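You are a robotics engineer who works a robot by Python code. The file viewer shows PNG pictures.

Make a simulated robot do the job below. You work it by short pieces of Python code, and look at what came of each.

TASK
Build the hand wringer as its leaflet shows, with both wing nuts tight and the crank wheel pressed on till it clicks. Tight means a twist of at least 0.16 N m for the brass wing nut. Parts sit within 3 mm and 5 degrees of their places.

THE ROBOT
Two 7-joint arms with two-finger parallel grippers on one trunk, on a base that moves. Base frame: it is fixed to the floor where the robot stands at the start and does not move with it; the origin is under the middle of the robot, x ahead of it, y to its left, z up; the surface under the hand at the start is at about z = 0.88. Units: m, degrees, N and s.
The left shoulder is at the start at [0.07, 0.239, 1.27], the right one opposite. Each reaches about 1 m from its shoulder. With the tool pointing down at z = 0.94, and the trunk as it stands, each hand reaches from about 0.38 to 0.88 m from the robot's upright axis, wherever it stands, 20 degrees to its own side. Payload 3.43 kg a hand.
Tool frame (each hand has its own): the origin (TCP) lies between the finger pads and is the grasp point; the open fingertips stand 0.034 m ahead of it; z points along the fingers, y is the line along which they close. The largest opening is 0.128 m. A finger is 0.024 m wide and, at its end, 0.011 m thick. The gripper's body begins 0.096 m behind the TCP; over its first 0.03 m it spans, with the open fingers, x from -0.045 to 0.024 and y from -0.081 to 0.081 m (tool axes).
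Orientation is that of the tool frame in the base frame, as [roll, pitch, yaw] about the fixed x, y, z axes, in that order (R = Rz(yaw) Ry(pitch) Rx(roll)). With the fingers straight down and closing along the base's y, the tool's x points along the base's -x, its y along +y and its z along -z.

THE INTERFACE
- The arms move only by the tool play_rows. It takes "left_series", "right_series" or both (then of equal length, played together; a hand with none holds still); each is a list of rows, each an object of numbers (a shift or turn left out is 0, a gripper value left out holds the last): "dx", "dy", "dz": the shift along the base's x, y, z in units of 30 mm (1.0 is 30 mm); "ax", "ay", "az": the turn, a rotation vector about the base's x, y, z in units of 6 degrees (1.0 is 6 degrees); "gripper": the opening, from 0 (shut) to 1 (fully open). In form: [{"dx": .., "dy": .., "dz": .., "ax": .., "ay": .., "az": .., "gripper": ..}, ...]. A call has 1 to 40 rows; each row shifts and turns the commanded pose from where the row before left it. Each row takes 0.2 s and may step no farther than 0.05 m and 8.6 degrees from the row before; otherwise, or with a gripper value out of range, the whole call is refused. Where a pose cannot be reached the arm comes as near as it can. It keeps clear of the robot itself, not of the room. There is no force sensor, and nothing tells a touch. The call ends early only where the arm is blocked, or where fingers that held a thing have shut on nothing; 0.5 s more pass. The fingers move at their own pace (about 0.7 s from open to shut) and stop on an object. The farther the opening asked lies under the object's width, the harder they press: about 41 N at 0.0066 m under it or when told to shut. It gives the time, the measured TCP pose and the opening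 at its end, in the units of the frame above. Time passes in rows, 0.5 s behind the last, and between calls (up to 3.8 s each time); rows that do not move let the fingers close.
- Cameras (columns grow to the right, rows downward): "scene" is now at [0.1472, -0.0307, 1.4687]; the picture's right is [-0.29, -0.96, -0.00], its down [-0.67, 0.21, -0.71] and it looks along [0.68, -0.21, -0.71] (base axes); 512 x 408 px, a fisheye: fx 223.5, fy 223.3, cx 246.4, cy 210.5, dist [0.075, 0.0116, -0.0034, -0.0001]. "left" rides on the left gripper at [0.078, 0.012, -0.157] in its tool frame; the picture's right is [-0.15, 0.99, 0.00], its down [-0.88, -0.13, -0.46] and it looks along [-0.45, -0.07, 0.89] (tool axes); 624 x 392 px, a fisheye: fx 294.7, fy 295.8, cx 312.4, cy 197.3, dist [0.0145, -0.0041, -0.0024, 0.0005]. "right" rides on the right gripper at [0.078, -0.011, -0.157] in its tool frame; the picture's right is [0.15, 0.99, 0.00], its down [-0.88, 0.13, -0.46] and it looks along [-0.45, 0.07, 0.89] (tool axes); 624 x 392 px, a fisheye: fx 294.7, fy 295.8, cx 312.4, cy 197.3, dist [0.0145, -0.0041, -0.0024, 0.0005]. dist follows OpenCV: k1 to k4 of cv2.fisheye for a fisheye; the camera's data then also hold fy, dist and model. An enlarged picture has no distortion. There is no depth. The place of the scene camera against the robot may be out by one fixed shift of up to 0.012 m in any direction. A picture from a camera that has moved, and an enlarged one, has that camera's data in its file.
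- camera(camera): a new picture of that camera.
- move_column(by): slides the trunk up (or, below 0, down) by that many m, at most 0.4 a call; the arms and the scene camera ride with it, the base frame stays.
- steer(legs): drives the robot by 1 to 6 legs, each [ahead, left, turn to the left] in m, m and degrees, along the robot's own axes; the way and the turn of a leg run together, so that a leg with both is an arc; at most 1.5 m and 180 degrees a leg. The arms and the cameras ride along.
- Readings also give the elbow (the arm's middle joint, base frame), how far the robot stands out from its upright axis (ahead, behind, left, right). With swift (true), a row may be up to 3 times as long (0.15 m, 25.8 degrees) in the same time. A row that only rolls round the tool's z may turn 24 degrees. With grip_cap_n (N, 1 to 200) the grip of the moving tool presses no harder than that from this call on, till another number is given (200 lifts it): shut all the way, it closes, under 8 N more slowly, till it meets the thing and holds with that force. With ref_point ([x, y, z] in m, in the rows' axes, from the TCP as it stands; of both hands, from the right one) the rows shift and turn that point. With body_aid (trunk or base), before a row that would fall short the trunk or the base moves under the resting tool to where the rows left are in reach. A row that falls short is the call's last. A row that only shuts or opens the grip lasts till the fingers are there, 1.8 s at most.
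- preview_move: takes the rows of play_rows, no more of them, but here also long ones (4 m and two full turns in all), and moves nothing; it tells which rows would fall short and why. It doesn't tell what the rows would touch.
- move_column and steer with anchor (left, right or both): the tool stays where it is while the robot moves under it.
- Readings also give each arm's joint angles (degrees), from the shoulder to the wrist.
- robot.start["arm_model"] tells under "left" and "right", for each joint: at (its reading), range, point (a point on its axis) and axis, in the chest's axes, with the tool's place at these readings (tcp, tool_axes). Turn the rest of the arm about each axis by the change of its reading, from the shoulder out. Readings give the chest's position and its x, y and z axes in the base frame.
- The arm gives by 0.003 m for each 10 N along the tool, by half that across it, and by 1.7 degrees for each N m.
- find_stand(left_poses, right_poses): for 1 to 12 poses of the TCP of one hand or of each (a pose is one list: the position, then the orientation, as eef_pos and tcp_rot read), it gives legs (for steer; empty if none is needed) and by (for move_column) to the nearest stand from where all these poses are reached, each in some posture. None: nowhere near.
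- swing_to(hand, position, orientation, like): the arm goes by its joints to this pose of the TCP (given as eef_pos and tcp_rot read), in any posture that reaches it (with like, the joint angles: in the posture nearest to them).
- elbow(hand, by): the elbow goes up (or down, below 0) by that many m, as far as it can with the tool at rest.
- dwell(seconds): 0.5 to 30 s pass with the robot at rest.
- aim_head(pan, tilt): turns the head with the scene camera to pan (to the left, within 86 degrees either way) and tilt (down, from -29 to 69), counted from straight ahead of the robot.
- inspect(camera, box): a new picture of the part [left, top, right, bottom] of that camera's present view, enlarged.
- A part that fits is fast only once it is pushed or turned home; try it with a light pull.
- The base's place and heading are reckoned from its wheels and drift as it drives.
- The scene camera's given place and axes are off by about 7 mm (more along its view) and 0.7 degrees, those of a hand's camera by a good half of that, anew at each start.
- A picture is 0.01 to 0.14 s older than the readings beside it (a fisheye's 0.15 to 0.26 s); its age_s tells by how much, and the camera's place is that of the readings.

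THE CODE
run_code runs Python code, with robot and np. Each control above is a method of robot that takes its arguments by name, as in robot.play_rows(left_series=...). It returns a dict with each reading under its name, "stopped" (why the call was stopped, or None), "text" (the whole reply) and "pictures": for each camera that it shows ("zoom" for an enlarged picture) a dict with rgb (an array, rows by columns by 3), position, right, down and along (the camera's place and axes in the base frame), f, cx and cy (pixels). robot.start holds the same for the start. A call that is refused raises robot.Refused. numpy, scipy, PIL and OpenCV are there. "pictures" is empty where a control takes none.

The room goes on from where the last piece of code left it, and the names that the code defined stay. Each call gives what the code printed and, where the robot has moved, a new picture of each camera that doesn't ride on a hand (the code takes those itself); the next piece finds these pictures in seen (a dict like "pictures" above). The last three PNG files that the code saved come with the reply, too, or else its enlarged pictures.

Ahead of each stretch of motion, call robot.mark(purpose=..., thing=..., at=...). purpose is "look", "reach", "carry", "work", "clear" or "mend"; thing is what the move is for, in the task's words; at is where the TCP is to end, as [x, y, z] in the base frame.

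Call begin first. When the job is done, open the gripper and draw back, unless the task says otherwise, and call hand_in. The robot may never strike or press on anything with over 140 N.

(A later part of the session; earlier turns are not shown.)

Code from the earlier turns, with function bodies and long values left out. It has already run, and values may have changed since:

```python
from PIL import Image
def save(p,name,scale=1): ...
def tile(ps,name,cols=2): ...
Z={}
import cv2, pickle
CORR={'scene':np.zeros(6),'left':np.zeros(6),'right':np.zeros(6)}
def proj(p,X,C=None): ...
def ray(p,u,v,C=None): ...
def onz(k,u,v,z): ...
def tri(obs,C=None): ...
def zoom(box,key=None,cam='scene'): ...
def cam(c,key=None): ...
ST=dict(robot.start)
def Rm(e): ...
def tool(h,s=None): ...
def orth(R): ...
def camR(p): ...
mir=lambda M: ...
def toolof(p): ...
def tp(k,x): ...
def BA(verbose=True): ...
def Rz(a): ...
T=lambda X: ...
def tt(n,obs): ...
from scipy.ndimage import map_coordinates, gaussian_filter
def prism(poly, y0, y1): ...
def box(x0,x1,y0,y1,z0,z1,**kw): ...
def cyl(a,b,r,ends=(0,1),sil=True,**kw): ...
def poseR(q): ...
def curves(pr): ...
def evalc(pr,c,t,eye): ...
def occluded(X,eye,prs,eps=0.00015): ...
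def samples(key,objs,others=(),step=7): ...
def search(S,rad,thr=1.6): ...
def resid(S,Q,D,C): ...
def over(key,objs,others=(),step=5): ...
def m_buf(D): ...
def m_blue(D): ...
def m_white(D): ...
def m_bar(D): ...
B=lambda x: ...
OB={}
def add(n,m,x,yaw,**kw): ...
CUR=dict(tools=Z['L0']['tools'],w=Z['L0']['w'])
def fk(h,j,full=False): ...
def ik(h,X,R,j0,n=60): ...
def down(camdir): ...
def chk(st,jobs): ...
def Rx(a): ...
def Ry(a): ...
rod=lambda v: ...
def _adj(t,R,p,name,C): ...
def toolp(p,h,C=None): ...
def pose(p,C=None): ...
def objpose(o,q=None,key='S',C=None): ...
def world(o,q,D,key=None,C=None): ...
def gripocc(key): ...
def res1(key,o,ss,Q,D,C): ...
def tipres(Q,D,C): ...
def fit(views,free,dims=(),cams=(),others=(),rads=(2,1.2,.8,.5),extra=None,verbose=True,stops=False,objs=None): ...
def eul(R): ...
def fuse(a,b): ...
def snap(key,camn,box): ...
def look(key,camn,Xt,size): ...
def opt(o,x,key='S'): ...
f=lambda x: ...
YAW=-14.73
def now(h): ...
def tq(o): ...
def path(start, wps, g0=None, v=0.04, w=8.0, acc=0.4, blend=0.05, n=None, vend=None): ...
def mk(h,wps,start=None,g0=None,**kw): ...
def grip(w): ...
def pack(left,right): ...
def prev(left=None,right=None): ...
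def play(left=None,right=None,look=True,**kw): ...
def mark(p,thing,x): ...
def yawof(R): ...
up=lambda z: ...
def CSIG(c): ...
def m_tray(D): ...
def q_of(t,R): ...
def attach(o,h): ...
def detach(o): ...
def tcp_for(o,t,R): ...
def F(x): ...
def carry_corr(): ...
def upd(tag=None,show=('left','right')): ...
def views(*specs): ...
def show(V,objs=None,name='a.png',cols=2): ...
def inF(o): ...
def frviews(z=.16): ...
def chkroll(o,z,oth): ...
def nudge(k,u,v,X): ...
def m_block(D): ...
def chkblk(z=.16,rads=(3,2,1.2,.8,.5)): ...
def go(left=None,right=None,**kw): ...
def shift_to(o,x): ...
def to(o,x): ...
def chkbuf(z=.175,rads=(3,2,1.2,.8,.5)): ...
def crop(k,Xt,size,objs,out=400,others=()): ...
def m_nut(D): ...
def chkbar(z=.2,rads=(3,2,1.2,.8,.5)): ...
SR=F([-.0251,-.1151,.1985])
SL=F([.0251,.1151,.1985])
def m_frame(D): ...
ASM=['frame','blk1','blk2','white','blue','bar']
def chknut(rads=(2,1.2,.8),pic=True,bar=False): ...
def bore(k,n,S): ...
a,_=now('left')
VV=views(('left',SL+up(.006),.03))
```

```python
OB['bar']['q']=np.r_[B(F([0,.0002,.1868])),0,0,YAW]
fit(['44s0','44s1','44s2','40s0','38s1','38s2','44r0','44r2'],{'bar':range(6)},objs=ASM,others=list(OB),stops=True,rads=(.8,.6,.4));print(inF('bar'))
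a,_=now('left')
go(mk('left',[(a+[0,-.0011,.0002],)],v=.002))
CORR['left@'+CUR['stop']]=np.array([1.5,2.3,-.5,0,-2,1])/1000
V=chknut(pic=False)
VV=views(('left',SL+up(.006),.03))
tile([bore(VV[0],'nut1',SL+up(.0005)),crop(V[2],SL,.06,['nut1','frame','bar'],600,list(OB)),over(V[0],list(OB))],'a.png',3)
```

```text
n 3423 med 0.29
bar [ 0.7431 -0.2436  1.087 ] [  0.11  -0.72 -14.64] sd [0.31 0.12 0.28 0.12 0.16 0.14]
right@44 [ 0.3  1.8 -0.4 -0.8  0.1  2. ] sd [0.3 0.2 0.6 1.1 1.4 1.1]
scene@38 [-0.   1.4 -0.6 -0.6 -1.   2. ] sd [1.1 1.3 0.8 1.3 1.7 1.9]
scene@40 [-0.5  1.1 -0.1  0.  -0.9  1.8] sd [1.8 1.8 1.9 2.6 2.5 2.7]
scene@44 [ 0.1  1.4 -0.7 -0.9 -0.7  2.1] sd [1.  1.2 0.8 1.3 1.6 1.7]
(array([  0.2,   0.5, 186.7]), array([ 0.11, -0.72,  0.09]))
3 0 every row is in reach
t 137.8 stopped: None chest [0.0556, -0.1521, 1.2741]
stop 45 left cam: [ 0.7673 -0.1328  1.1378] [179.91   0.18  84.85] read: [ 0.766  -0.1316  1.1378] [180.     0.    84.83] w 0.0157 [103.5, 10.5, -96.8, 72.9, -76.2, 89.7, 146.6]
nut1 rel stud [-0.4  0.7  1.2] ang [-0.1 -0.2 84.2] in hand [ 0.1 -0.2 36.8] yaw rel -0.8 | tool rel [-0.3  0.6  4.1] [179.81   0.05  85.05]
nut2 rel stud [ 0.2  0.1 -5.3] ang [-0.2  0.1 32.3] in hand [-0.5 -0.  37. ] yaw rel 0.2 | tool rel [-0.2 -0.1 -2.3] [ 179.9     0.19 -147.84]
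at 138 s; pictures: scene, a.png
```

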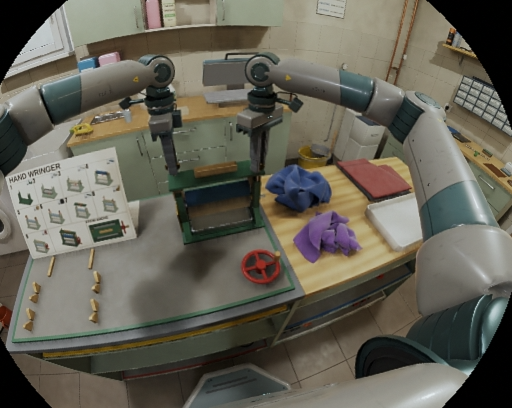

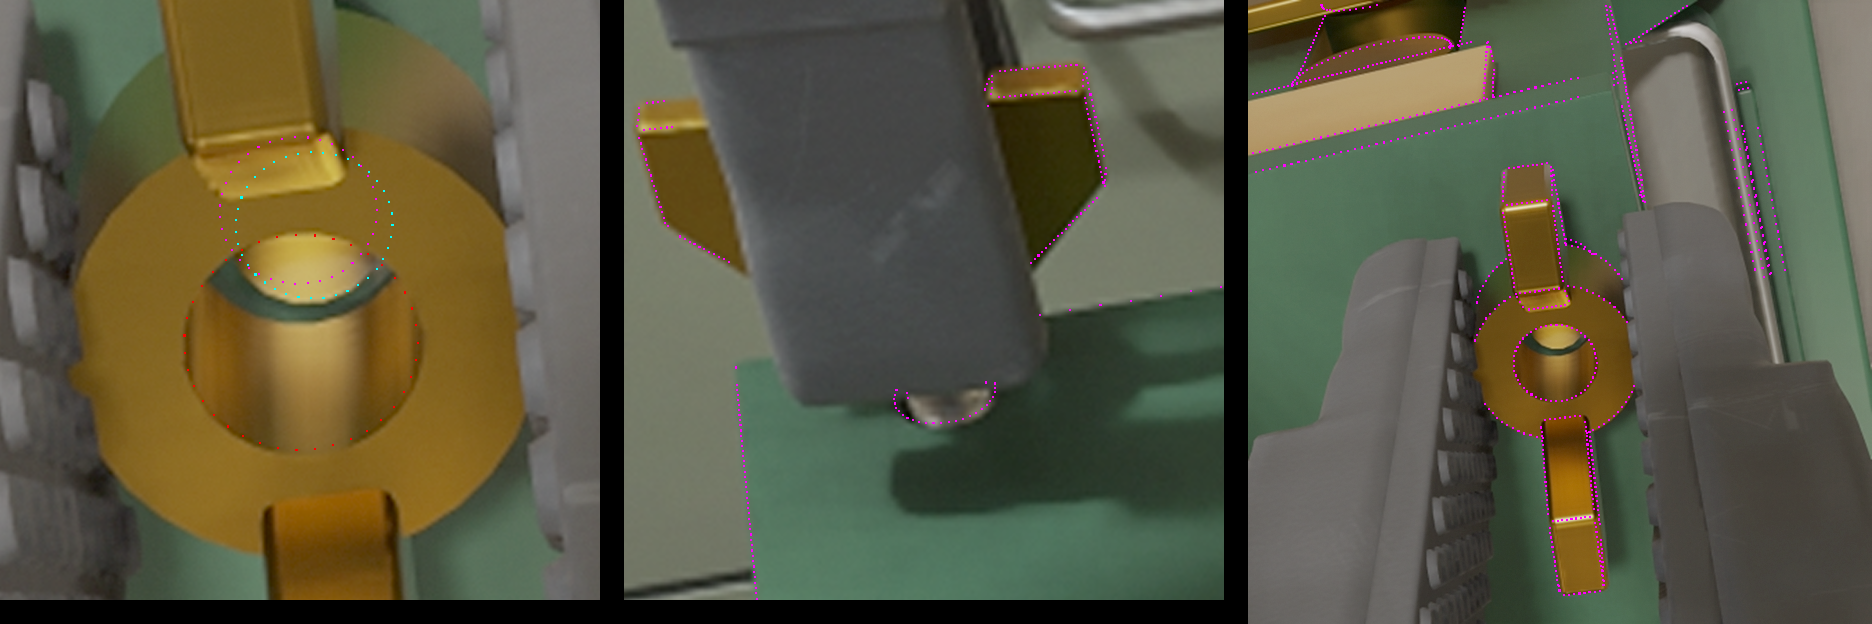

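```python
a,_=now('left')
go(mk('left',[(a+[.00025,-.0008,0],),(a+[.00025,-.0008,-.004],)],v=.002,blend=.0002))
V=chknut(pic=False)
if (tq('nut1')[0]-SL)[2]<-.0015:
    mark('carry','left wing nut',SL+up(.032))
    a,_=now('left');dz=-.007-(tq('nut1')[0]-SL)[2]
    go(mk('left',[(a+up(dz),)],v=.003))
    V=chknut(pic=False)
VV=views(('left',SL+up(.003),.03))
tile([bore(VV[0],'nut1',SL+up(.0005)),crop(V[2],SL,.06,['nut1','frame','bar'],600,list(OB)),over(V[0],list(OB))],'a.png',3)
print(ST['text'][-480:])
```

```text
5 0 every row is in reach
t 139.3 stopped: None chest [0.0554, -0.1519, 1.2741]
stop 46 left cam: [ 0.7672 -0.1328  1.1333] [179.97   0.09  84.85] read: [ 0.7672 -0.1327  1.1353] [180.     0.    84.83] w 0.0157 [103.3, 10.4, -97.0, 72.7, -76.4, 89.5, 146.6]
nut1 rel stud [ 0.2 -0.3 -2. ] ang [-0.1 -0.2 84.2] in hand [ 0.2 -0.1 36.8] yaw rel -0.8 | tool rel [ 0.3 -0.5  0.7] [179.88   0.02  85.01]
nut2 rel stud [ 0.2  0.1 -5.3] ang [-0.2  0.1 32.4] in hand [-0.4 -0.1 37. ] yaw rel 0.2 | tool rel [-0.2 -0.1 -2.3] [ 179.92    0.2  -147.84]
5 0 every row is in reach
t 140.4 stopped: None chest [0.0551, -0.1516, 1.2742]
stop 47 left cam: [ 0.7669 -0.1325  1.1304] [180.     0.01  84.93] read: [ 0.766  -0.1318  1.1307] [-179.9     0.     84.83] w 0.0157 [103.0, 10.4, -97.1, 72.9, -76.6, 89.3, 146.7]
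nut1 rel stud [-0.4 -0.1 -5.8] ang [-0.2  0.  84.6] in hand [ 0.2 -0.2 36.8] yaw rel -0.4 | tool rel [-0.3 -0.4 -3. ] [179.92  -0.02  85.04]
nut2 rel stud [ 0.2  0.1 -5.3] ang [-0.3  0.3 32.4] in hand [-0.4 -0.1 37.1] yaw rel 0.2 | tool rel [-0.3 -0.1 -2.2] [ 179.96    0.21 -147.85]
er_width: 0.0158
right_joint angles: [99.9, 39.7, -90.1, 96.1, -81.9, 95.0, -155.6]
right_elbow: [0.3258, -0.7273, 1.3336]
left joints allow a turn about the tool's z of: [320.0, -30.0]
trunk travel left (down, up): [-0.754, 0.186]
robot x, y, heading: [0.0486, -0.1529, -15.4]
stands out: [0.748, 0.299, 0.36, 0.562]
chest position: [0.0551, -0.1516, 1.2742]
chest axes: [[0.9658, -0.2591, -0.0041], [0.2591, 0.9658, 0.0007], [0.0038, -0.0018, 1.0]]
head pan, tilt: [-17.1, 44.6]
at 140 s; pictures: scene, a.png
```

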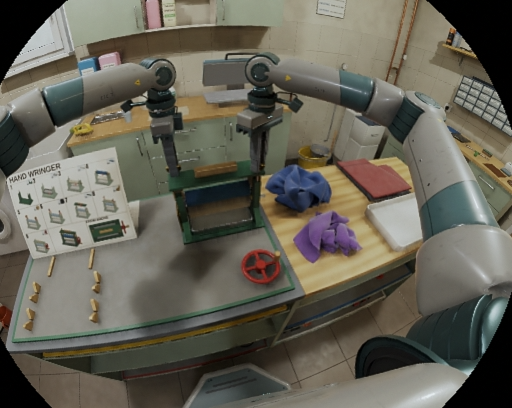

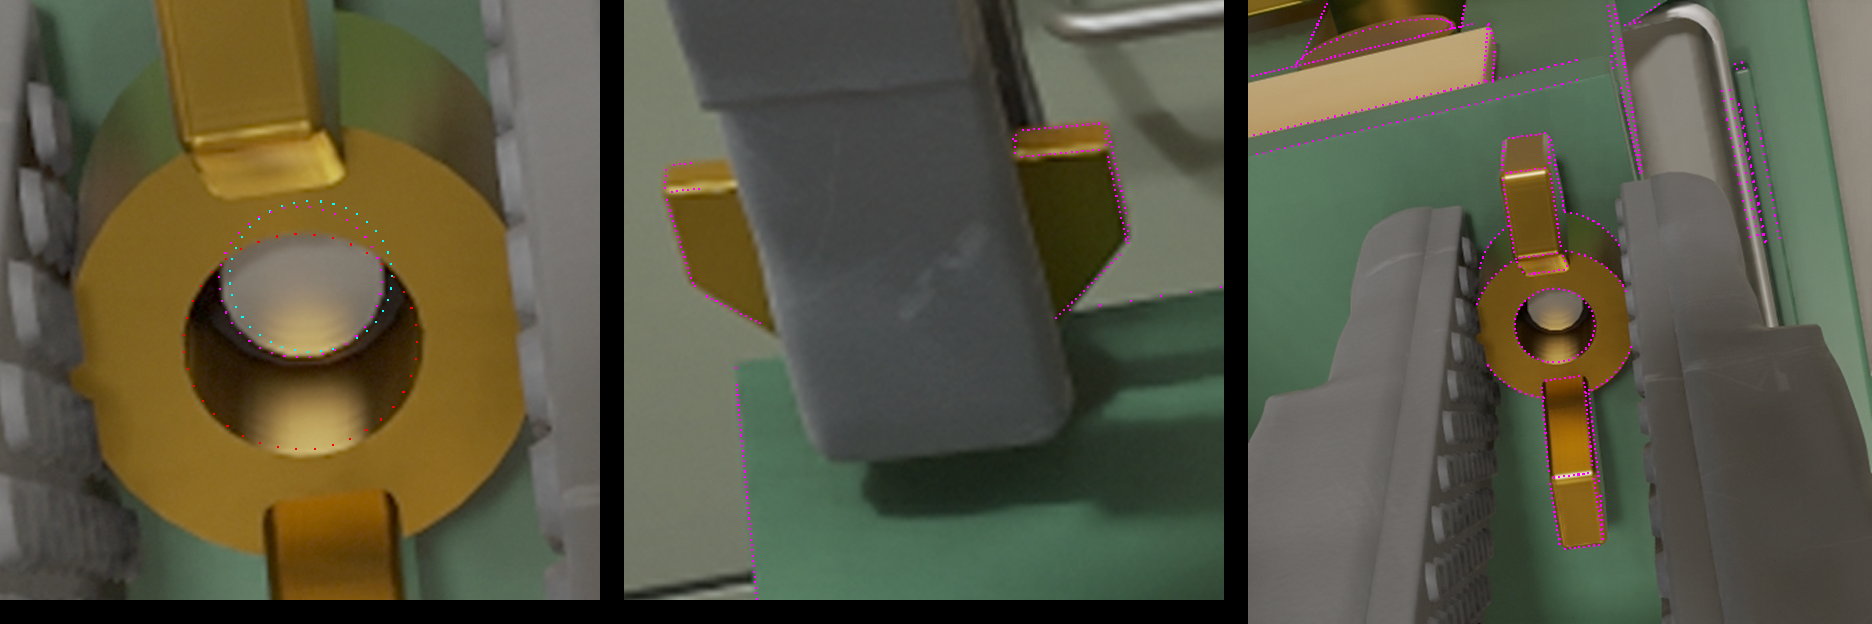

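```python
def roll(h,ang,step=23.,dz=0.,g=None):
    # ang>0: clockwise seen from above (about the tool's +z)
    ax=CUR['tools'][h][1][:,2];n=int(np.ceil(abs(ang)/step+.8))
    w=np.ones(n)
    if n>2: w[0]=w[-1]=.6
    w/=w.sum();rows=[]
    for k in w:
        r=ax*ang*k/6;q=dict(ax=float(r[0]),ay=float(r[1]),az=float(r[2]))
        if dz: q['dz']=float(dz*k/.03)
        if g is not None: q['gripper']=g/.128
        rows.append(q)
    return rows
Z0=[dict(dx=0.)]
prev(Z0*2+roll('left',310),roll('right',320))
prev(roll('left',310),roll('right',320))
```

```text
17 15 every row is in reach
15 15 every row is in reach
at 140 s; pictures: scene
```

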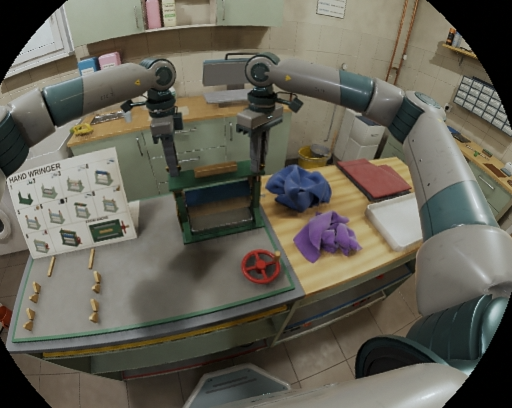

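```python
mark('work','wing nuts',SR+up(.031))
go(Z0+roll('left',100),roll('right',123))
def face(k,n):
    # height of the stud's face over the nut's underside, from its lower arc in the bore
    p=Z[k];g=gaussian_filter(np.sqrt(p['rgb'].astype(float).mean(2)+8),1.5);t,R=objpose(n)
    w=pose(p)[0]-t;a0=np.arctan2(-w[1],-w[0]);an=a0+np.linspace(-1.1,1.1,25);c=np.c_[np.cos(an),np.sin(an),0*an]
    zs=np.arange(.003,.016,.00005);sc=[]
    for z in zs:
        f=lambda r: map_coordinates(g,proj(p,t+R[:,2]*z+r*c)[:,::-1].T,order=1)
        sc.append(np.mean(f(.00285)-f(.00315)))
    return round(zs[np.argmax(sc)]*1000,2)
def nutpics(V):
    VV=views(('left',SL,.03),('right',SR,.03))
    print('stud in nut mm',face(VV[0],'nut1'),face(VV[1],'nut2'))
    r=lambda im: im.resize((420,420),Image.LANCZOS)
    tile([r(bore(VV[0],'nut1',SL+up(.0005))),r(bore(VV[1],'nut2',SR+up(.0005))),crop(V[2],SL,.07,['nut1','frame','bar'],420,list(OB)),r(over(V[0],list(OB))),r(over(V[1],list(OB))),crop(V[3],SR,.07,['nut2','frame','bar'],420,list(OB))],'a.png',3)
V=chknut(pic=False);nutpics(V)
```

```text
7 7 every row is in reach
t 142.6 stopped: None chest [0.0521, -0.1511, 1.275]
stop 48 left cam: [ 0.7667 -0.1304  1.13  ] [-179.92    0.32  -14.75] read: [ 0.7664 -0.1303  1.1307] [180.     0.2  -14.87] w 0.0157 [99.6, 10.6, -91.4, 72.7, -81.1, 93.3, 47.6]
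stop 48 right cam: [ 0.7159 -0.3613  1.1293] [179.84  -0.13  88.97] read: [ 0.717  -0.3609  1.1318] [179.9   -0.2   89.03] w 0.0158 [103.3, 39.6, -95.6, 96.0, -79.7, 91.5, -33.3]
nut1 rel stud [-0.1 -0.  -6.2] ang [  0.1  -0.5 -14.5] in hand [ 0.3 -0.1 36.8] yaw rel -0.0 | tool rel [-0.4 -0.1 -3.4] [-179.85    0.32  -14.54]
nut2 rel stud [ 0.4  0.4 -6.4] ang [ -0.3  -0.4 -90.8] in hand [-0.7 -0.2 37.3] yaw rel -0.1 | tool rel [ 0.5  1.1 -3.1] [-179.78   -0.01   89.29]
stud in nut mm 6.55 6.75
at 143 s; pictures: scene, a.png
```

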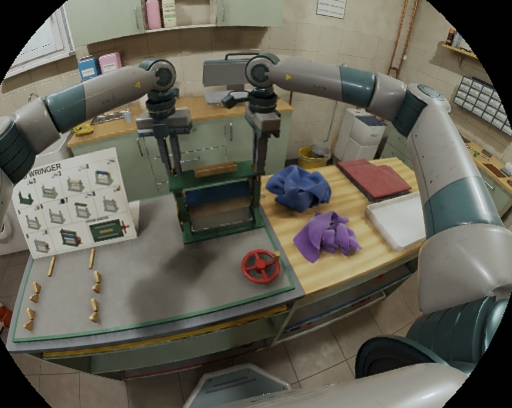

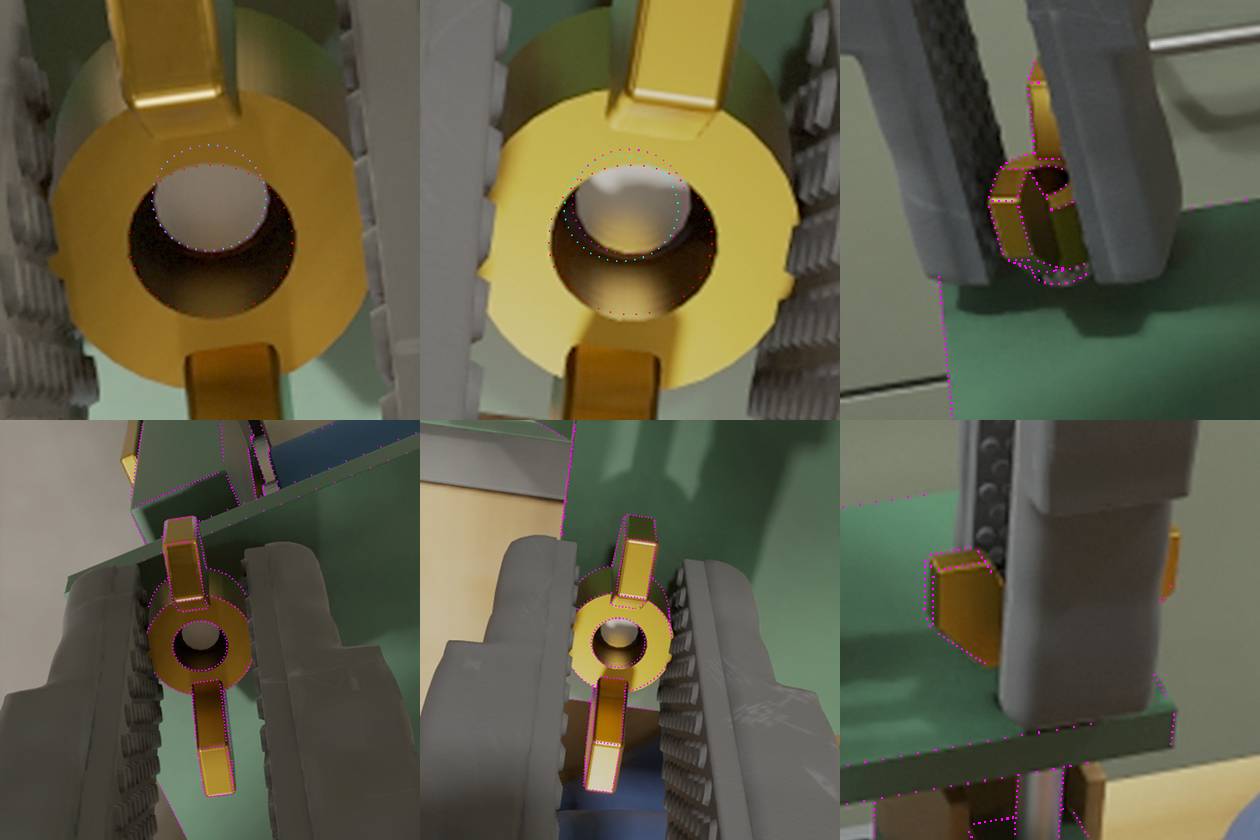

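```python
TURN={'left':100,'right':123}
go(roll('left',210),roll('right',197));TURN['left']+=210;TURN['right']+=197
V=chknut(pic=False);nutpics(V);print(TURN)
```

```text
10 10 every row is in reach
t 145.3 stopped: None chest [0.0539, -0.1521, 1.2736]
stop 49 left cam: [ 0.768  -0.1328  1.1283] [179.77  -0.55 134.92] read: [ 0.7669 -0.1317  1.1294] [179.8   -0.6  134.83] w 0.0157 [95.9, 10.0, -84.7, 72.2, -86.6, 98.3, -162.2]
stop 49 right cam: [ 0.7172 -0.3596  1.1288] [ 179.96   -0.3  -108.15] read: [ 0.7157 -0.3608  1.1303] [-180.     -0.4  -107.97] w 0.0158 [113.2, 37.5, -110.9, 95.9, -72.6, 82.4, 161.7]
nut1 rel stud [ 0.1 -0.2 -7.3] ang [ -0.1  -0.6 135. ] in hand [ 0.2 -0.2 36.8] yaw rel -0.1 | tool rel [ 0.3 -0.3 -4.5] [179.69  -0.68 135.11]
nut2 rel stud [ 0.6  1.1 -1.7] ang [-0.3  0.2 71.9] in hand [-0.7 -0.1 37.2] yaw rel -0.3 | tool rel [0.3 0.5 1.5] [ 179.82   -0.75 -107.85]
stud in nut mm 7.3 7.3
{'left': 310, 'right': 320}
at 145 s; pictures: scene, a.png
```

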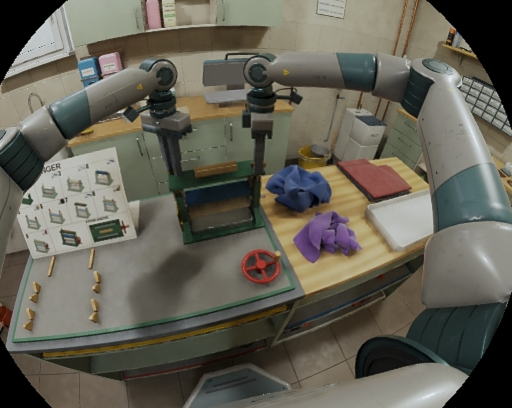

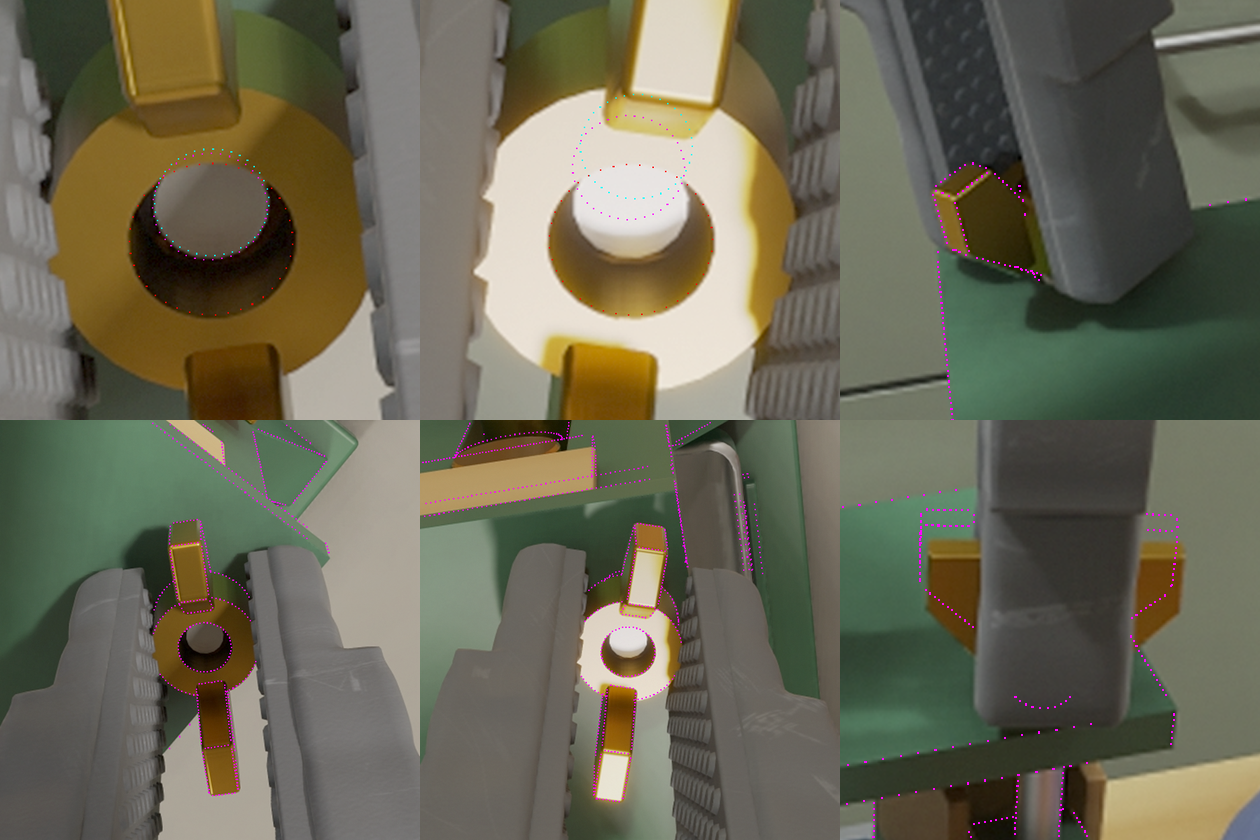

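```python
SSIG=[.0015,.0015,.001]+[.003]*3
MEAN={'left':np.array([1.7,2.0,0,0,0,1.5])/1000,'right':np.array([1.3,1.5,-.2,0,0,2.5])/1000,'scene':np.array([.1,1.4,-.6,-.8,-.7,2.1])/1000}
def carry_corr():
    for c in MEAN: CORR[c+'@'+CUR['stop']]=MEAN[c].copy()
def stroke(h,ang,dz):
    ax=CUR['tools'][h][1][:,2];s=np.sign(ang);n=int(np.ceil((abs(ang)-16)/23.3));rows=[]
    for k,a in enumerate([8*s]+[(ang-16*s)/n]*n+[8*s]):
        r=ax*a/6;q=dict(ax=float(r[0]),ay=float(r[1]),az=float(r[2]))
        if dz and k in(0,n+1): q['dz']=float(dz/2/.03)
        rows.append(q)
    return rows
def regrip_model(n,back):
    # the hand turned back (anticlockwise from above) by 'back' while the nut stayed
    OB[n]['R0']=Rz(back)@OB[n]['R0'];OB[n]['q'][:2]=0;OB[n]['q'][3:5]=0
mark('work','wing nuts',SR+up(.029))
go(grip(.056)+stroke('left',-270,0)+Z0+grip(0),grip(.056)+Z0+stroke('right',-270,0)+grip(0),grip_cap_n=14)
regrip_model('nut1',270);regrip_model('nut2',270)
V=chknut(pic=False);nutpics(V)
```

```text
16 16 every row is in reach
t 150.4 stopped: None chest [0.0539, -0.1508, 1.2737]
stop 50 left cam: [ 0.7663 -0.1328  1.1272] [-179.21   -0.3    44.84] read: [ 0.7662 -0.1321  1.1279] [-179.2    -0.4    44.83] w 0.0414 [101.6, 10.1, -94.9, 72.5, -78.6, 91.5, 107.1]
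stop 50 right cam: [ 0.7164 -0.3614  1.1261] [-179.68    0.09  162.13] read: [ 0.7169 -0.3607  1.128 ] [-179.6     0.1   162.13] w 0.0414 [101.1, 39.4, -92.3, 96.1, -81.4, 94.1, -105.7]
nut1 rel stud [-0.1 -0.1 -6.8] ang [ -0.5   0.  134.9] in hand [-0.5  0.  36.3] yaw rel -89.9 | tool rel [ 0.3  0.3 -4.5] [-179.17   -0.45   44.89]
nut2 rel stud [ 0.7  0.2 -7.9] ang [-0.   0.2 71.9] in hand [-1.2  0.2 36.7] yaw rel 89.6 | tool rel [-0.5  0.4 -5.2] [-179.45    0.13  162.31]
stud in nut mm 7.4 7.5
at 150 s; pictures: scene, a.png
```

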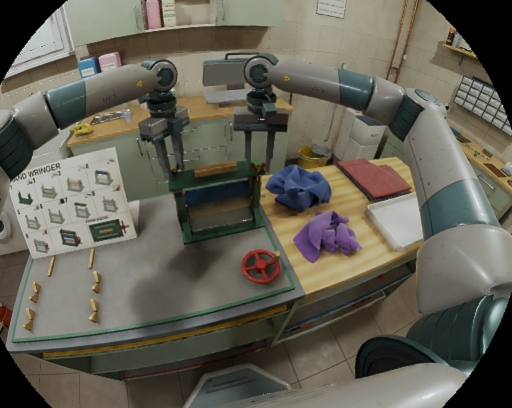

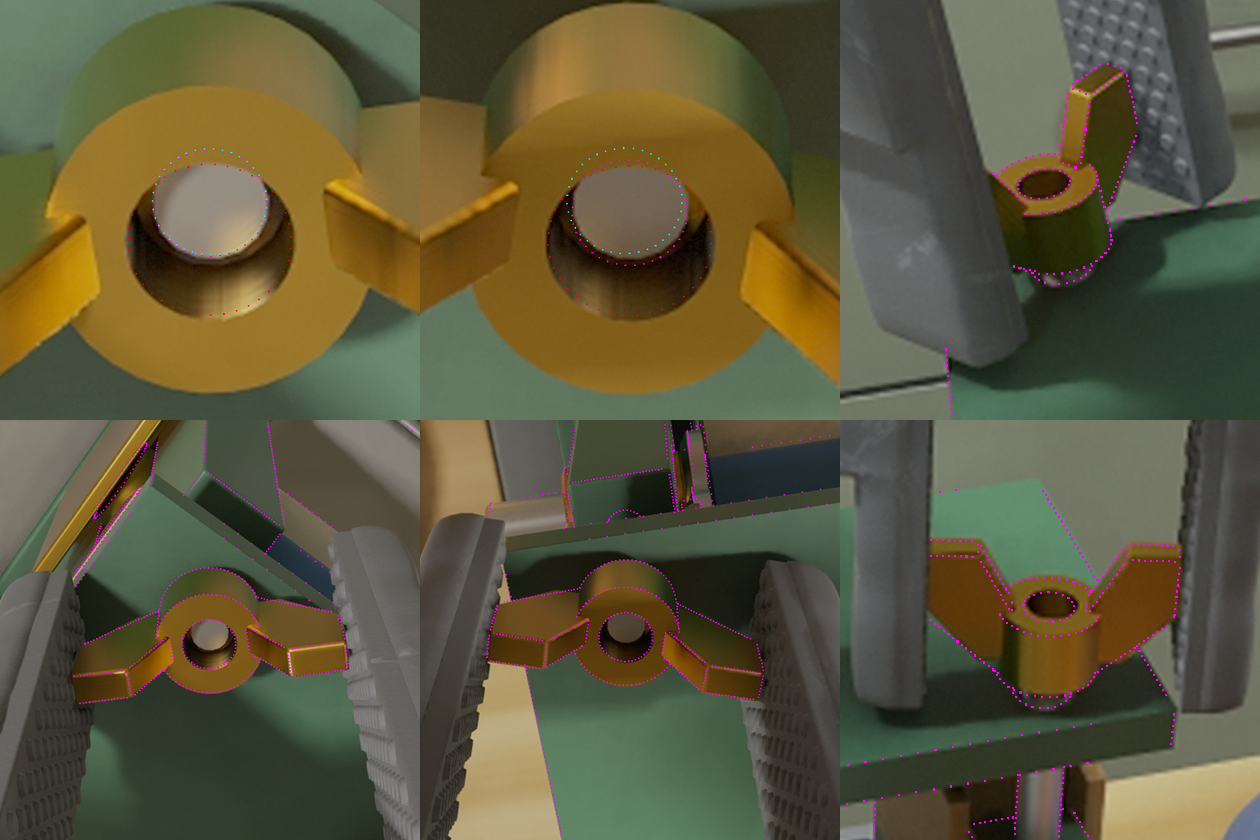

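```python
RC={}
for h,seq in(('left',[('47',100),('48',210),('49',-270)]),('right',[('47',123),('48',197),('49',-270)])):
    R=Z['S47']['tools'][h][1]
    for s,a in seq: R=rod(Z['S'+s]['tools'][h][1][:,2]*np.radians(a))@R
    RC[h]=R;print(h,eul(R),eul(CUR['tools'][h][1]))
def stroke(h,ang,dz=0,dxy=(0,0),fix=None):
    ax=np.array([0,0,-1.]);s=np.sign(ang);n=int(np.ceil((abs(ang)-16)/23.3));rows=[]
    for k,a in enumerate([8*s]+[(ang-16*s)/n]*n+[8*s]):
        r=ax*a
        if k==0 and fix is not None: r=np.degrees(cv2.Rodrigues(rod(np.radians(r))@fix)[0].ravel())
        r=r/6;q=dict(ax=float(r[0]),ay=float(r[1]),az=float(r[2]))
        if k in(0,n+1):
            d=B([dxy[0],dxy[1],dz])/2/.03;q.update(dx=float(d[0]),dy=float(d[1]),dz=float(d[2]))
        rows.append(q)
    return rows
lev=lambda R: rod(np.cross(R[:,2],[0,0,-1]))
go(Z0+stroke('left',270,-.0007,fix=lev(RC['left'])),stroke('right',270,-.0007,fix=lev(RC['right'])))
TURN['left']+=270;TURN['right']+=270
V=chknut(pic=False);nutpics(V);print(TURN)
```

```text
left [-179.16   -0.1    44.88] [-179.2    -0.35   44.83]
right [-179.58    0.45  161.99] [-179.64    0.1   162.13]
14 13 every row is in reach
t 153.9 stopped: None chest [0.0545, -0.1515, 1.273]
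stop 51 left cam: [ 0.7676 -0.1324  1.1271] [179.93  -0.13 134.89] read: [ 0.7666 -0.1308  1.1278] [179.7   -0.3  135.03] w 0.0414 [95.8, 10.4, -84.8, 72.9, -86.6, 97.8, -161.8]
stop 51 right cam: [ 0.7177 -0.3606  1.1262] [ 179.98   -0.15 -107.9 ] read: [ 0.7159 -0.3612  1.1277] [ 179.9    -0.3  -107.87] w 0.0414 [112.6, 37.8, -110.1, 96.1, -73.1, 82.7, 161.6]
nut1 rel stud [ 0.1 -0.2 -8. ] ang [  -0.2    0.1 -134.9] in hand [-0.5 -0.2 36.1] yaw rel 89.9 | tool rel [-0.2  0.3 -5.8] [179.84  -0.27 135.26]
nut2 rel stud [ 0.4  0.5 -8.4] ang [  0.2  -0.2 161.9] in hand [-1.2  0.1 36.7] yaw rel 89.6 | tool rel [ 0.2 -0.7 -5.7] [ 179.76   -0.26 -107.68]
stud in nut mm 8.3 8.45
{'left': 580, 'right': 590}
at 154 s; pictures: scene, a.png
```

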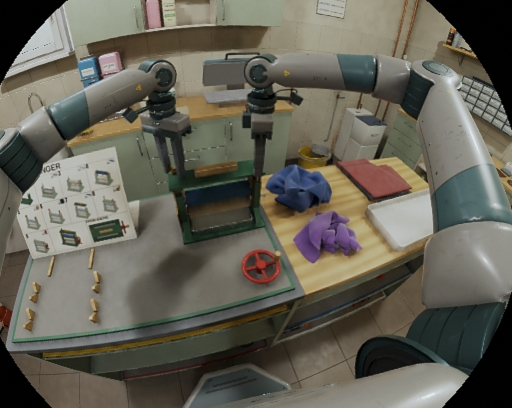

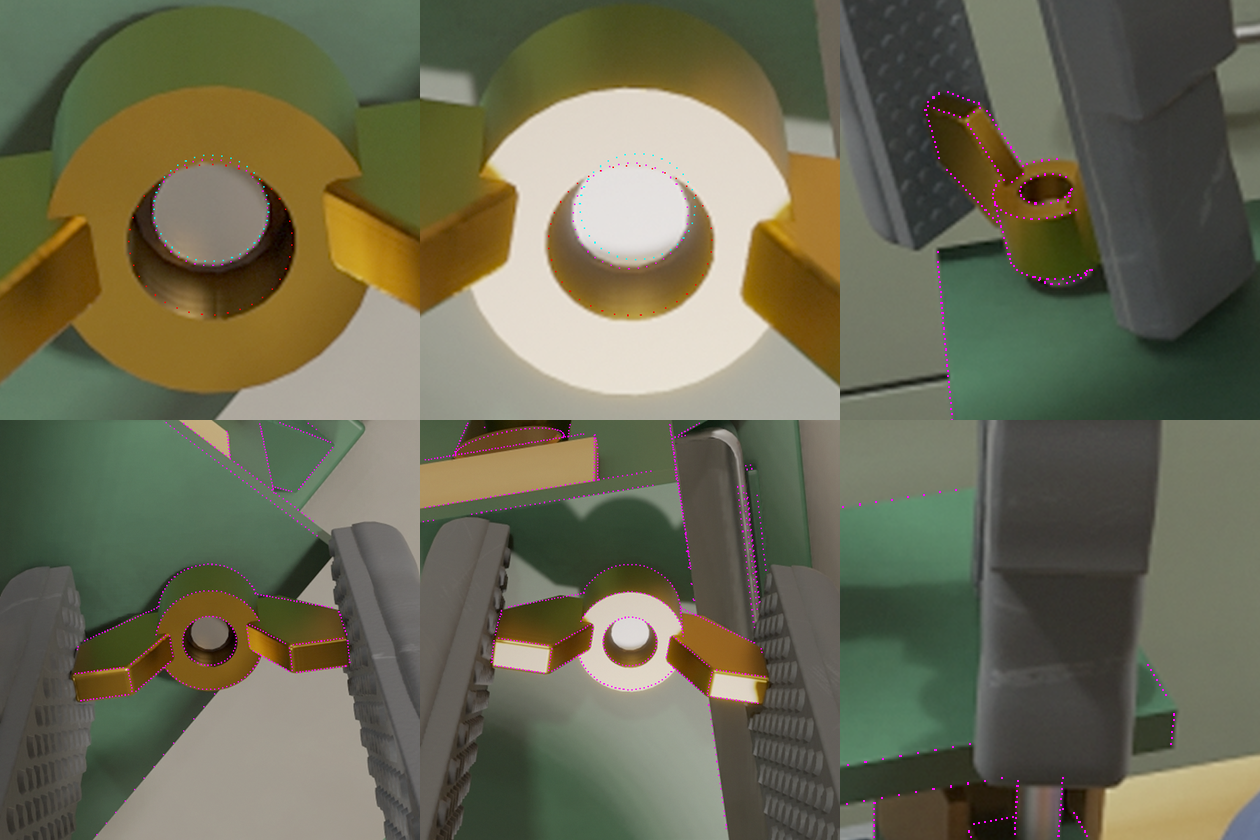

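```python
def quick(pic=False):
    V=views(('left',SL-up(.002),.065),('right',SR-up(.002),.065))
    for n in('nut1','nut2'): OB[n]['q'][3:5]=0
    fit(V,{'nut1':[0,1,2,5],'nut2':[0,1,2,5]},rads=(1.5,1,.6,.4),verbose=False)
    out=[]
    for n,h,k in(('nut1','left',V[0]),('nut2','right',V[1])):
        t,R=tq(n);p,Rt=now(h);y=round((yawof(R)-yawof(Rt)+45)%180-45,1);x=(Rt.T@(t-p)*1000).round(1)
        print(n,'in hand',x,'yaw rel',y,'depth',face(k,n));out.append((x,y))
    if pic: show(V)
    return out
def cycle(dz=-.00094,dl=(0,0),dr=(0,0),ang=270):
    go(grip(.056)+stroke('left',-270,0,dl)+Z0+grip(0),grip(.056)+Z0+stroke('right',-270,0,dr)+grip(0))
    regrip_model('nut1',270);regrip_model('nut2',270)
    o=quick()
    assert all(abs(x[0])<2 and min(abs(y),abs(y-90))<8 for x,y in o)
    go(Z0+stroke('left',ang,dz),stroke('right',ang,dz));TURN['left']+=ang;TURN['right']+=ang
    V=chknut(pic=False);nutpics(V);print(TURN)
    for n,h in(('nut1','left'),('nut2','right')):
        y=(yawof(tq(n)[1])-yawof(now(h)[1])+45)%90-45
        assert abs(y)<4
mark('work','wing nuts',SR+up(.027))
cycle(-.0006,dr=(.0005,-.0002))
cycle()
```

```text
16 16 every row is in reach
t 160.7 stopped: None chest [0.055, -0.1519, 1.2724]
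stop 52 left cam: [ 0.7651 -0.1318  1.1265] [-179.76   -0.14   44.89] read: [ 0.7653 -0.1319  1.1268] [-179.7    -0.2    44.83] w 0.0164 [100.7, 10.5, -93.5, 73.0, -79.8, 91.9, 107.5]
stop 52 right cam: [ 0.7175 -0.3608  1.1278] [-180.     -0.28  162.25] read: [ 0.7177 -0.3606  1.1279] [179.9   -0.4  162.23] w 0.0165 [100.6, 39.5, -91.7, 95.6, -81.2, 94.2, -106.2]
nut1 in hand [ 0.2 -0.2 36.1] yaw rel -0.2 depth 8.05
nut2 in hand [-0.5  0.1 36.6] yaw rel 0.5 depth 8.2
14 13 every row is in reach
t 164.2 stopped: None chest [0.0548, -0.1493, 1.2736]
stop 53 left cam: [ 0.7662 -0.1316  1.126 ] [180.    -0.61 134.53] read: [ 0.7666 -0.1303  1.127 ] [179.8   -0.7  134.53] w 0.0153 [95.5, 10.3, -84.5, 72.6, -86.8, 98.4, -162.4]
stop 53 right cam: [ 0.7175 -0.3588  1.1257] [ 179.95   -0.04 -107.96] read: [ 0.7177 -0.3608  1.1271] [ 179.9    -0.1  -107.87] w 0.0165 [112.6, 37.8, -110.5, 96.0, -73.1, 82.3, 161.6]
nut1 rel stud [-1.9  1.2 -8.6] ang [  0.3   0.1 -43.8] in hand [-0.1 -0.5 36. ] yaw rel 1.4 | tool rel [-1.5  1.5 -6.6] [179.82  -0.77 134.75]
nut2 rel stud [ 0.4  0.2 -8.9] ang [   0.7    0.1 -107.4] in hand [-0.6 -0.1 36.5] yaw rel 0.3 | tool rel [ 0.1 -0.3 -6.3] [ 179.9    -0.12 -107.76]
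stud in nut mm 14.15 9.35
{'left': 850, 'right': 860}
16 16 every row is in reach
t 169.7 stopped: None chest [0.0559, -0.1513, 1.2732]
stop 54 left cam: [ 0.7661 -0.1323  1.1256] [-179.91    0.15   44.89] read: [ 0.7657 -0.1326  1.1251] [-179.8     0.     44.73] w 0.0398 [100.5, 10.7, -93.2, 73.3, -79.9, 91.7, 107.6]
stop 54 right cam: [ 0.7175 -0.3634  1.1262] [179.73  -0.47 162.19] read: [ 0.7174 -0.3612  1.127 ] [179.7   -0.4  162.13] w 0.0411 [100.6, 39.7, -91.7, 95.7, -81.1, 94.0, -106.3]
nut1 in hand [ 0.1 -0.1 35.9] yaw rel 92.8 depth 9.05
nut2 in hand [ 0.3 -0.  36.5] yaw rel 90.7 depth 9.2
14 13 every row is in reach
t 172.8 stopped: stopped in row 10 (left hand): the held thing left the tool; the commanded pose is now the measured one chest [0.054, -0.1502, 1.2735]
time_s: 172.8
left_eef_pos: [0.707, -0.3234, 1.1249]
left_tcp_rot: [179.4, 0.0, -137.9]
left_gripper_width: 0.016
left_joint angles: [96.8, 10.3, -86.7, 72.5, -85.0, 96.7, -60.4]
left_elbow: [0.5995, -0.0019, 1.3261]
right_eef_pos: [0.6002, -0.5302, 1.1266]
right_tcp_rot: [-179.9, 0.0, -43.9]
right_gripper_width: 0.0411
right_joint angles: [108.3, 38.9, -103.5, 96.3, -76.3, 86.6, 84.3]
right_elbow: [0.3197, -0.722, 1.3777]
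left joints allow a turn about the tool's z of: [110.0, -230.0]
right joints allow a turn about the tool's z of: [90.0, -250.0]
trunk travel left (down, up): [-0.754, 0.186]
robot x, y, heading: [0.0486, -0.1529, -15.4]
stands out: [0.749, 0.299, 0.356, 0.565]
chest position: [0.054, -0.1502, 1.2735]
chest axes: [[0.9659, -0.259, -0.0042], [0.259, 0.9659, 0.0005], [0.0039, -0.0016, 1.0]]
head pan, tilt: [-17.1, 44.6]
stopped in row 10 (left hand): the held thing left the tool; the commanded pose is now the measured one
stop 55 left cam: [ 0.7667 -0.1323  1.1261] [ 179.44    0.15 -123.35] read: [ 0.766  -0.133   1.1249] [ 179.4     0.   -123.17] w 0.016 [96.8, 10.3, -86.7, 72.5, -85.0, 96.7, -60.4]
stop 55 right cam: [ 0.7159 -0.3582  1.1271] [-179.85    0.15  -29.29] read: [ 0.7153 -0.3602  1.1266] [-179.9     0.    -29.17] w 0.0411 [108.3, 38.9, -103.5, 96.3, -76.3, 86.6, 84.3]
nut1 rel stud [-1.4 -2.1 -8.6] ang [ -0.2  -1.1 149.2] in hand [ 0.2 -0.1 36. ] yaw rel -87.6 | tool rel [-1.4 -1.9 -6.5] [ 179.4     0.09 -123.16]
nut2 rel stud [ 0.1  0.3 -9.7] ang [ 0.6  0.3 61. ] in hand [ 0.3  0.  36.6] yaw rel 90.0 | tool rel [-0.1  0.4 -7.1] [179.92   0.21 -28.99]
stud in nut mm 14.75 10.05
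{'left': 1120, 'right': 1130}
at 173 s; pictures: scene, a.png
```

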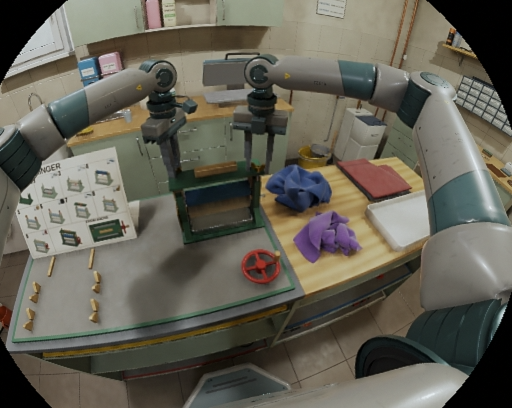

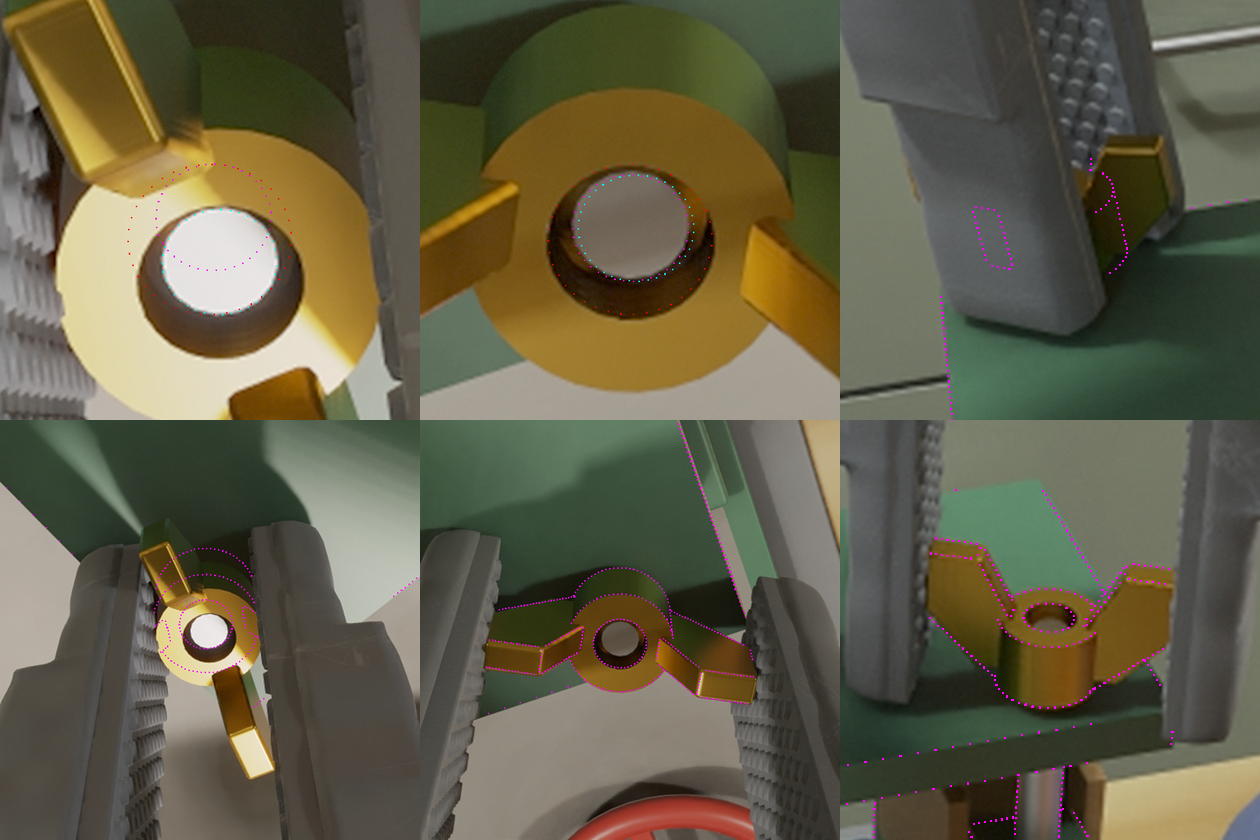

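```python
g=lambda k: Image.fromarray((255*(Z[k]['rgb']/255.)**.7).astype(np.uint8)).resize((420,420))
tile([g('52l0'),g('53l0'),g('54l0'),g('55l0'),crop('51s0',SL,.07,[],420),crop('53s0',SL,.07,[],420),crop('55s0',SL,.07,[],420),g('55r1'),g('55l1'),g('55s2'),g('53s2'),g('51s2')],'a.png',4)
```

```text
at 173 s; pictures: a.png
```

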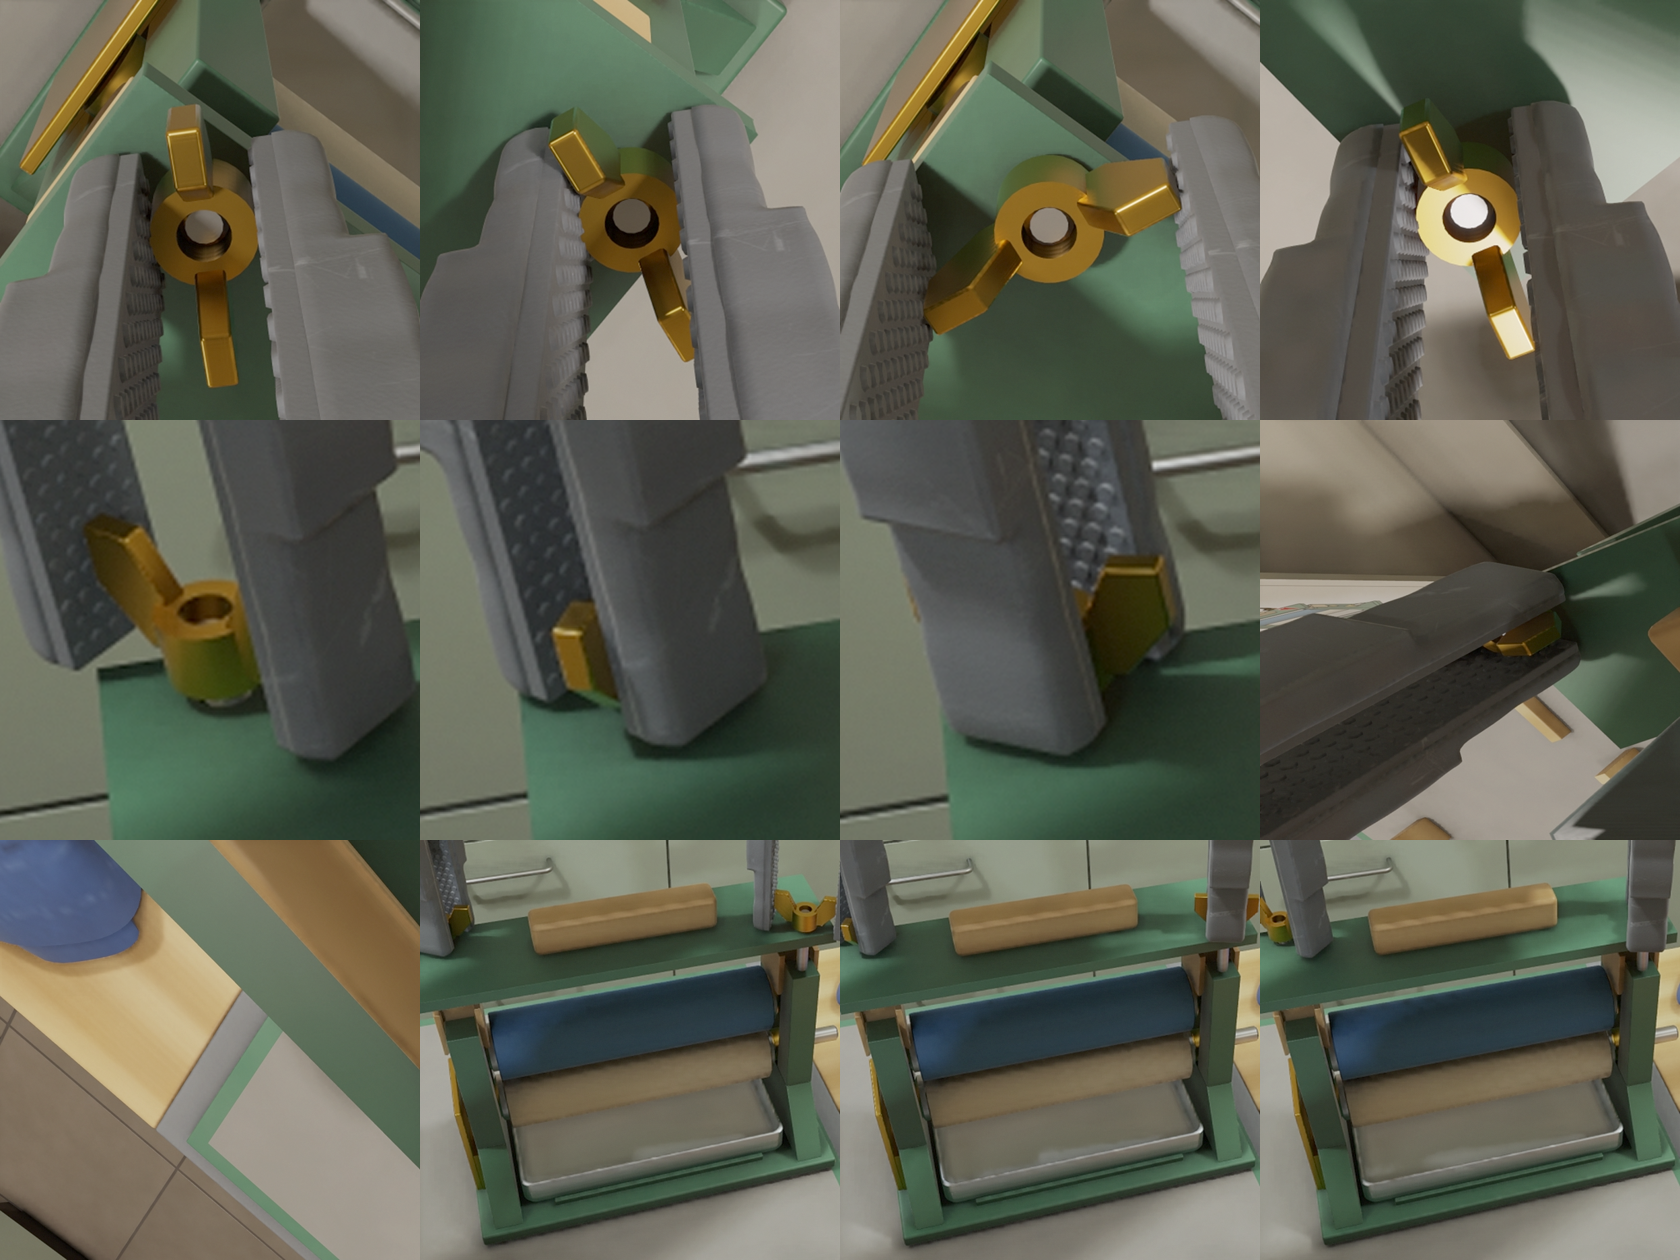

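```python
def set_nut(n,rel,x=(0,0),z=.036):
    # rel: anticlockwise (from above) turn of the wings against the tool's x
    OB[n]['R0']=np.diag([1.,-1,-1])@Rz(rel);OB[n]['q']=np.array([x[0],x[1],z,0,0,0.])
def find_nut(n,k):
    p=Z[k];best=None;z=OB[n]['q'][2];h=OB[n]['held']
    if 'g' not in p: p['g']=np.stack([gaussian_filter(np.sqrt(p['rgb'][...,c].astype(np.float32)+8)*20,0.8) for c in range(3)])
    gs=gaussian_filter(p['g'],(0,2.5,2.5));gy,gx=np.gradient(gs,axis=(1,2));t,R=toolp(p,h)
    P0=proj(p,t+R@[0,0,z-.015])[0];ex=proj(p,t+R@[.001,0,z-.015])[0]-P0;ey=proj(p,t+R@[0,.001,z-.015])[0]-P0
    for rel in range(-90,90,5):
        set_nut(n,rel,z=z);S=samples(k,[n]);uv=np.vstack([s['uv'] for s in S]);nn=np.vstack([s['n'] for s in S])
        for dx in np.arange(-3.5,3.6,.5):
            for dy in(-1,-.5,0,.5,1):
                q=np.clip(np.round(uv+dx*ex+dy*ey).astype(int),0,p['rgb'].shape[0]-1)
                sc=np.sqrt(np.sqrt(((gx[:,q[:,1],q[:,0]]*nn[:,0]+gy[:,q[:,1],q[:,0]]*nn[:,1])**2).sum(0))).mean()
                if best is None or sc>best[0]: best=(sc,rel,dx,dy)
    set_nut(n,best[1],(best[2]/1000,best[3]/1000),z)
    fit([k],{n:[0,1,2,5]},rads=(1,.6,.4),verbose=False)
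    t,R=objpose(n,key=k);pp,Rt=toolp(p,h)
    return (Rt.T@(t-pp)*1000).round(1),round((yawof(R)-yawof(Rt)+45)%180-45,1)
for k in('53l0','54l0','55l0'): print(k,find_nut('nut1',k))
TURN={'left':850-20+83,'right':860+191}
V=chknut(pic=False,bar=True);nutpics(V)
tile([crop(look('55x','right',SL-up(.008),.04),SL-up(.008),.045,['nut1','bar'],600,list(OB)),crop('55x',SL-up(.008),.045,[],600),crop(look('55y','scene',SR-up(.008),.04),SR-up(.008),.045,[],600)],'b.png',3)
```

```text
53l0 (array([-2.4, -0. , 36. ]), np.float64(20.9))
54l0 (array([ 0.2, -0.1, 35.9]), np.float64(111.5))
55l0 (array([-2.1, -0.1, 35.9]), np.float64(15.8))
nut1 rel stud [-0.4 -0.2 -8.4] ang [  -0.6    0.6 -107.9] in hand [-2.1  0.  35.8] yaw rel 15.4 | tool rel [-1.5 -2.  -6.6] [ 179.44    0.12 -123.27]
nut2 rel stud [-0.6  0.2 -9.1] ang [ 0.7  0.5 61.3] in hand [ 0.2  0.1 36.6] yaw rel -89.6 | tool rel [-0.8  0.4 -6.5] [179.98   0.15 -29.13]
bar (array([ -0.1,   0.4, 187. ]), array([ 0.  , -0.31, -0.12]))
stud in nut mm 9.4 10.05
at 173 s; pictures: a.png, b.png
```

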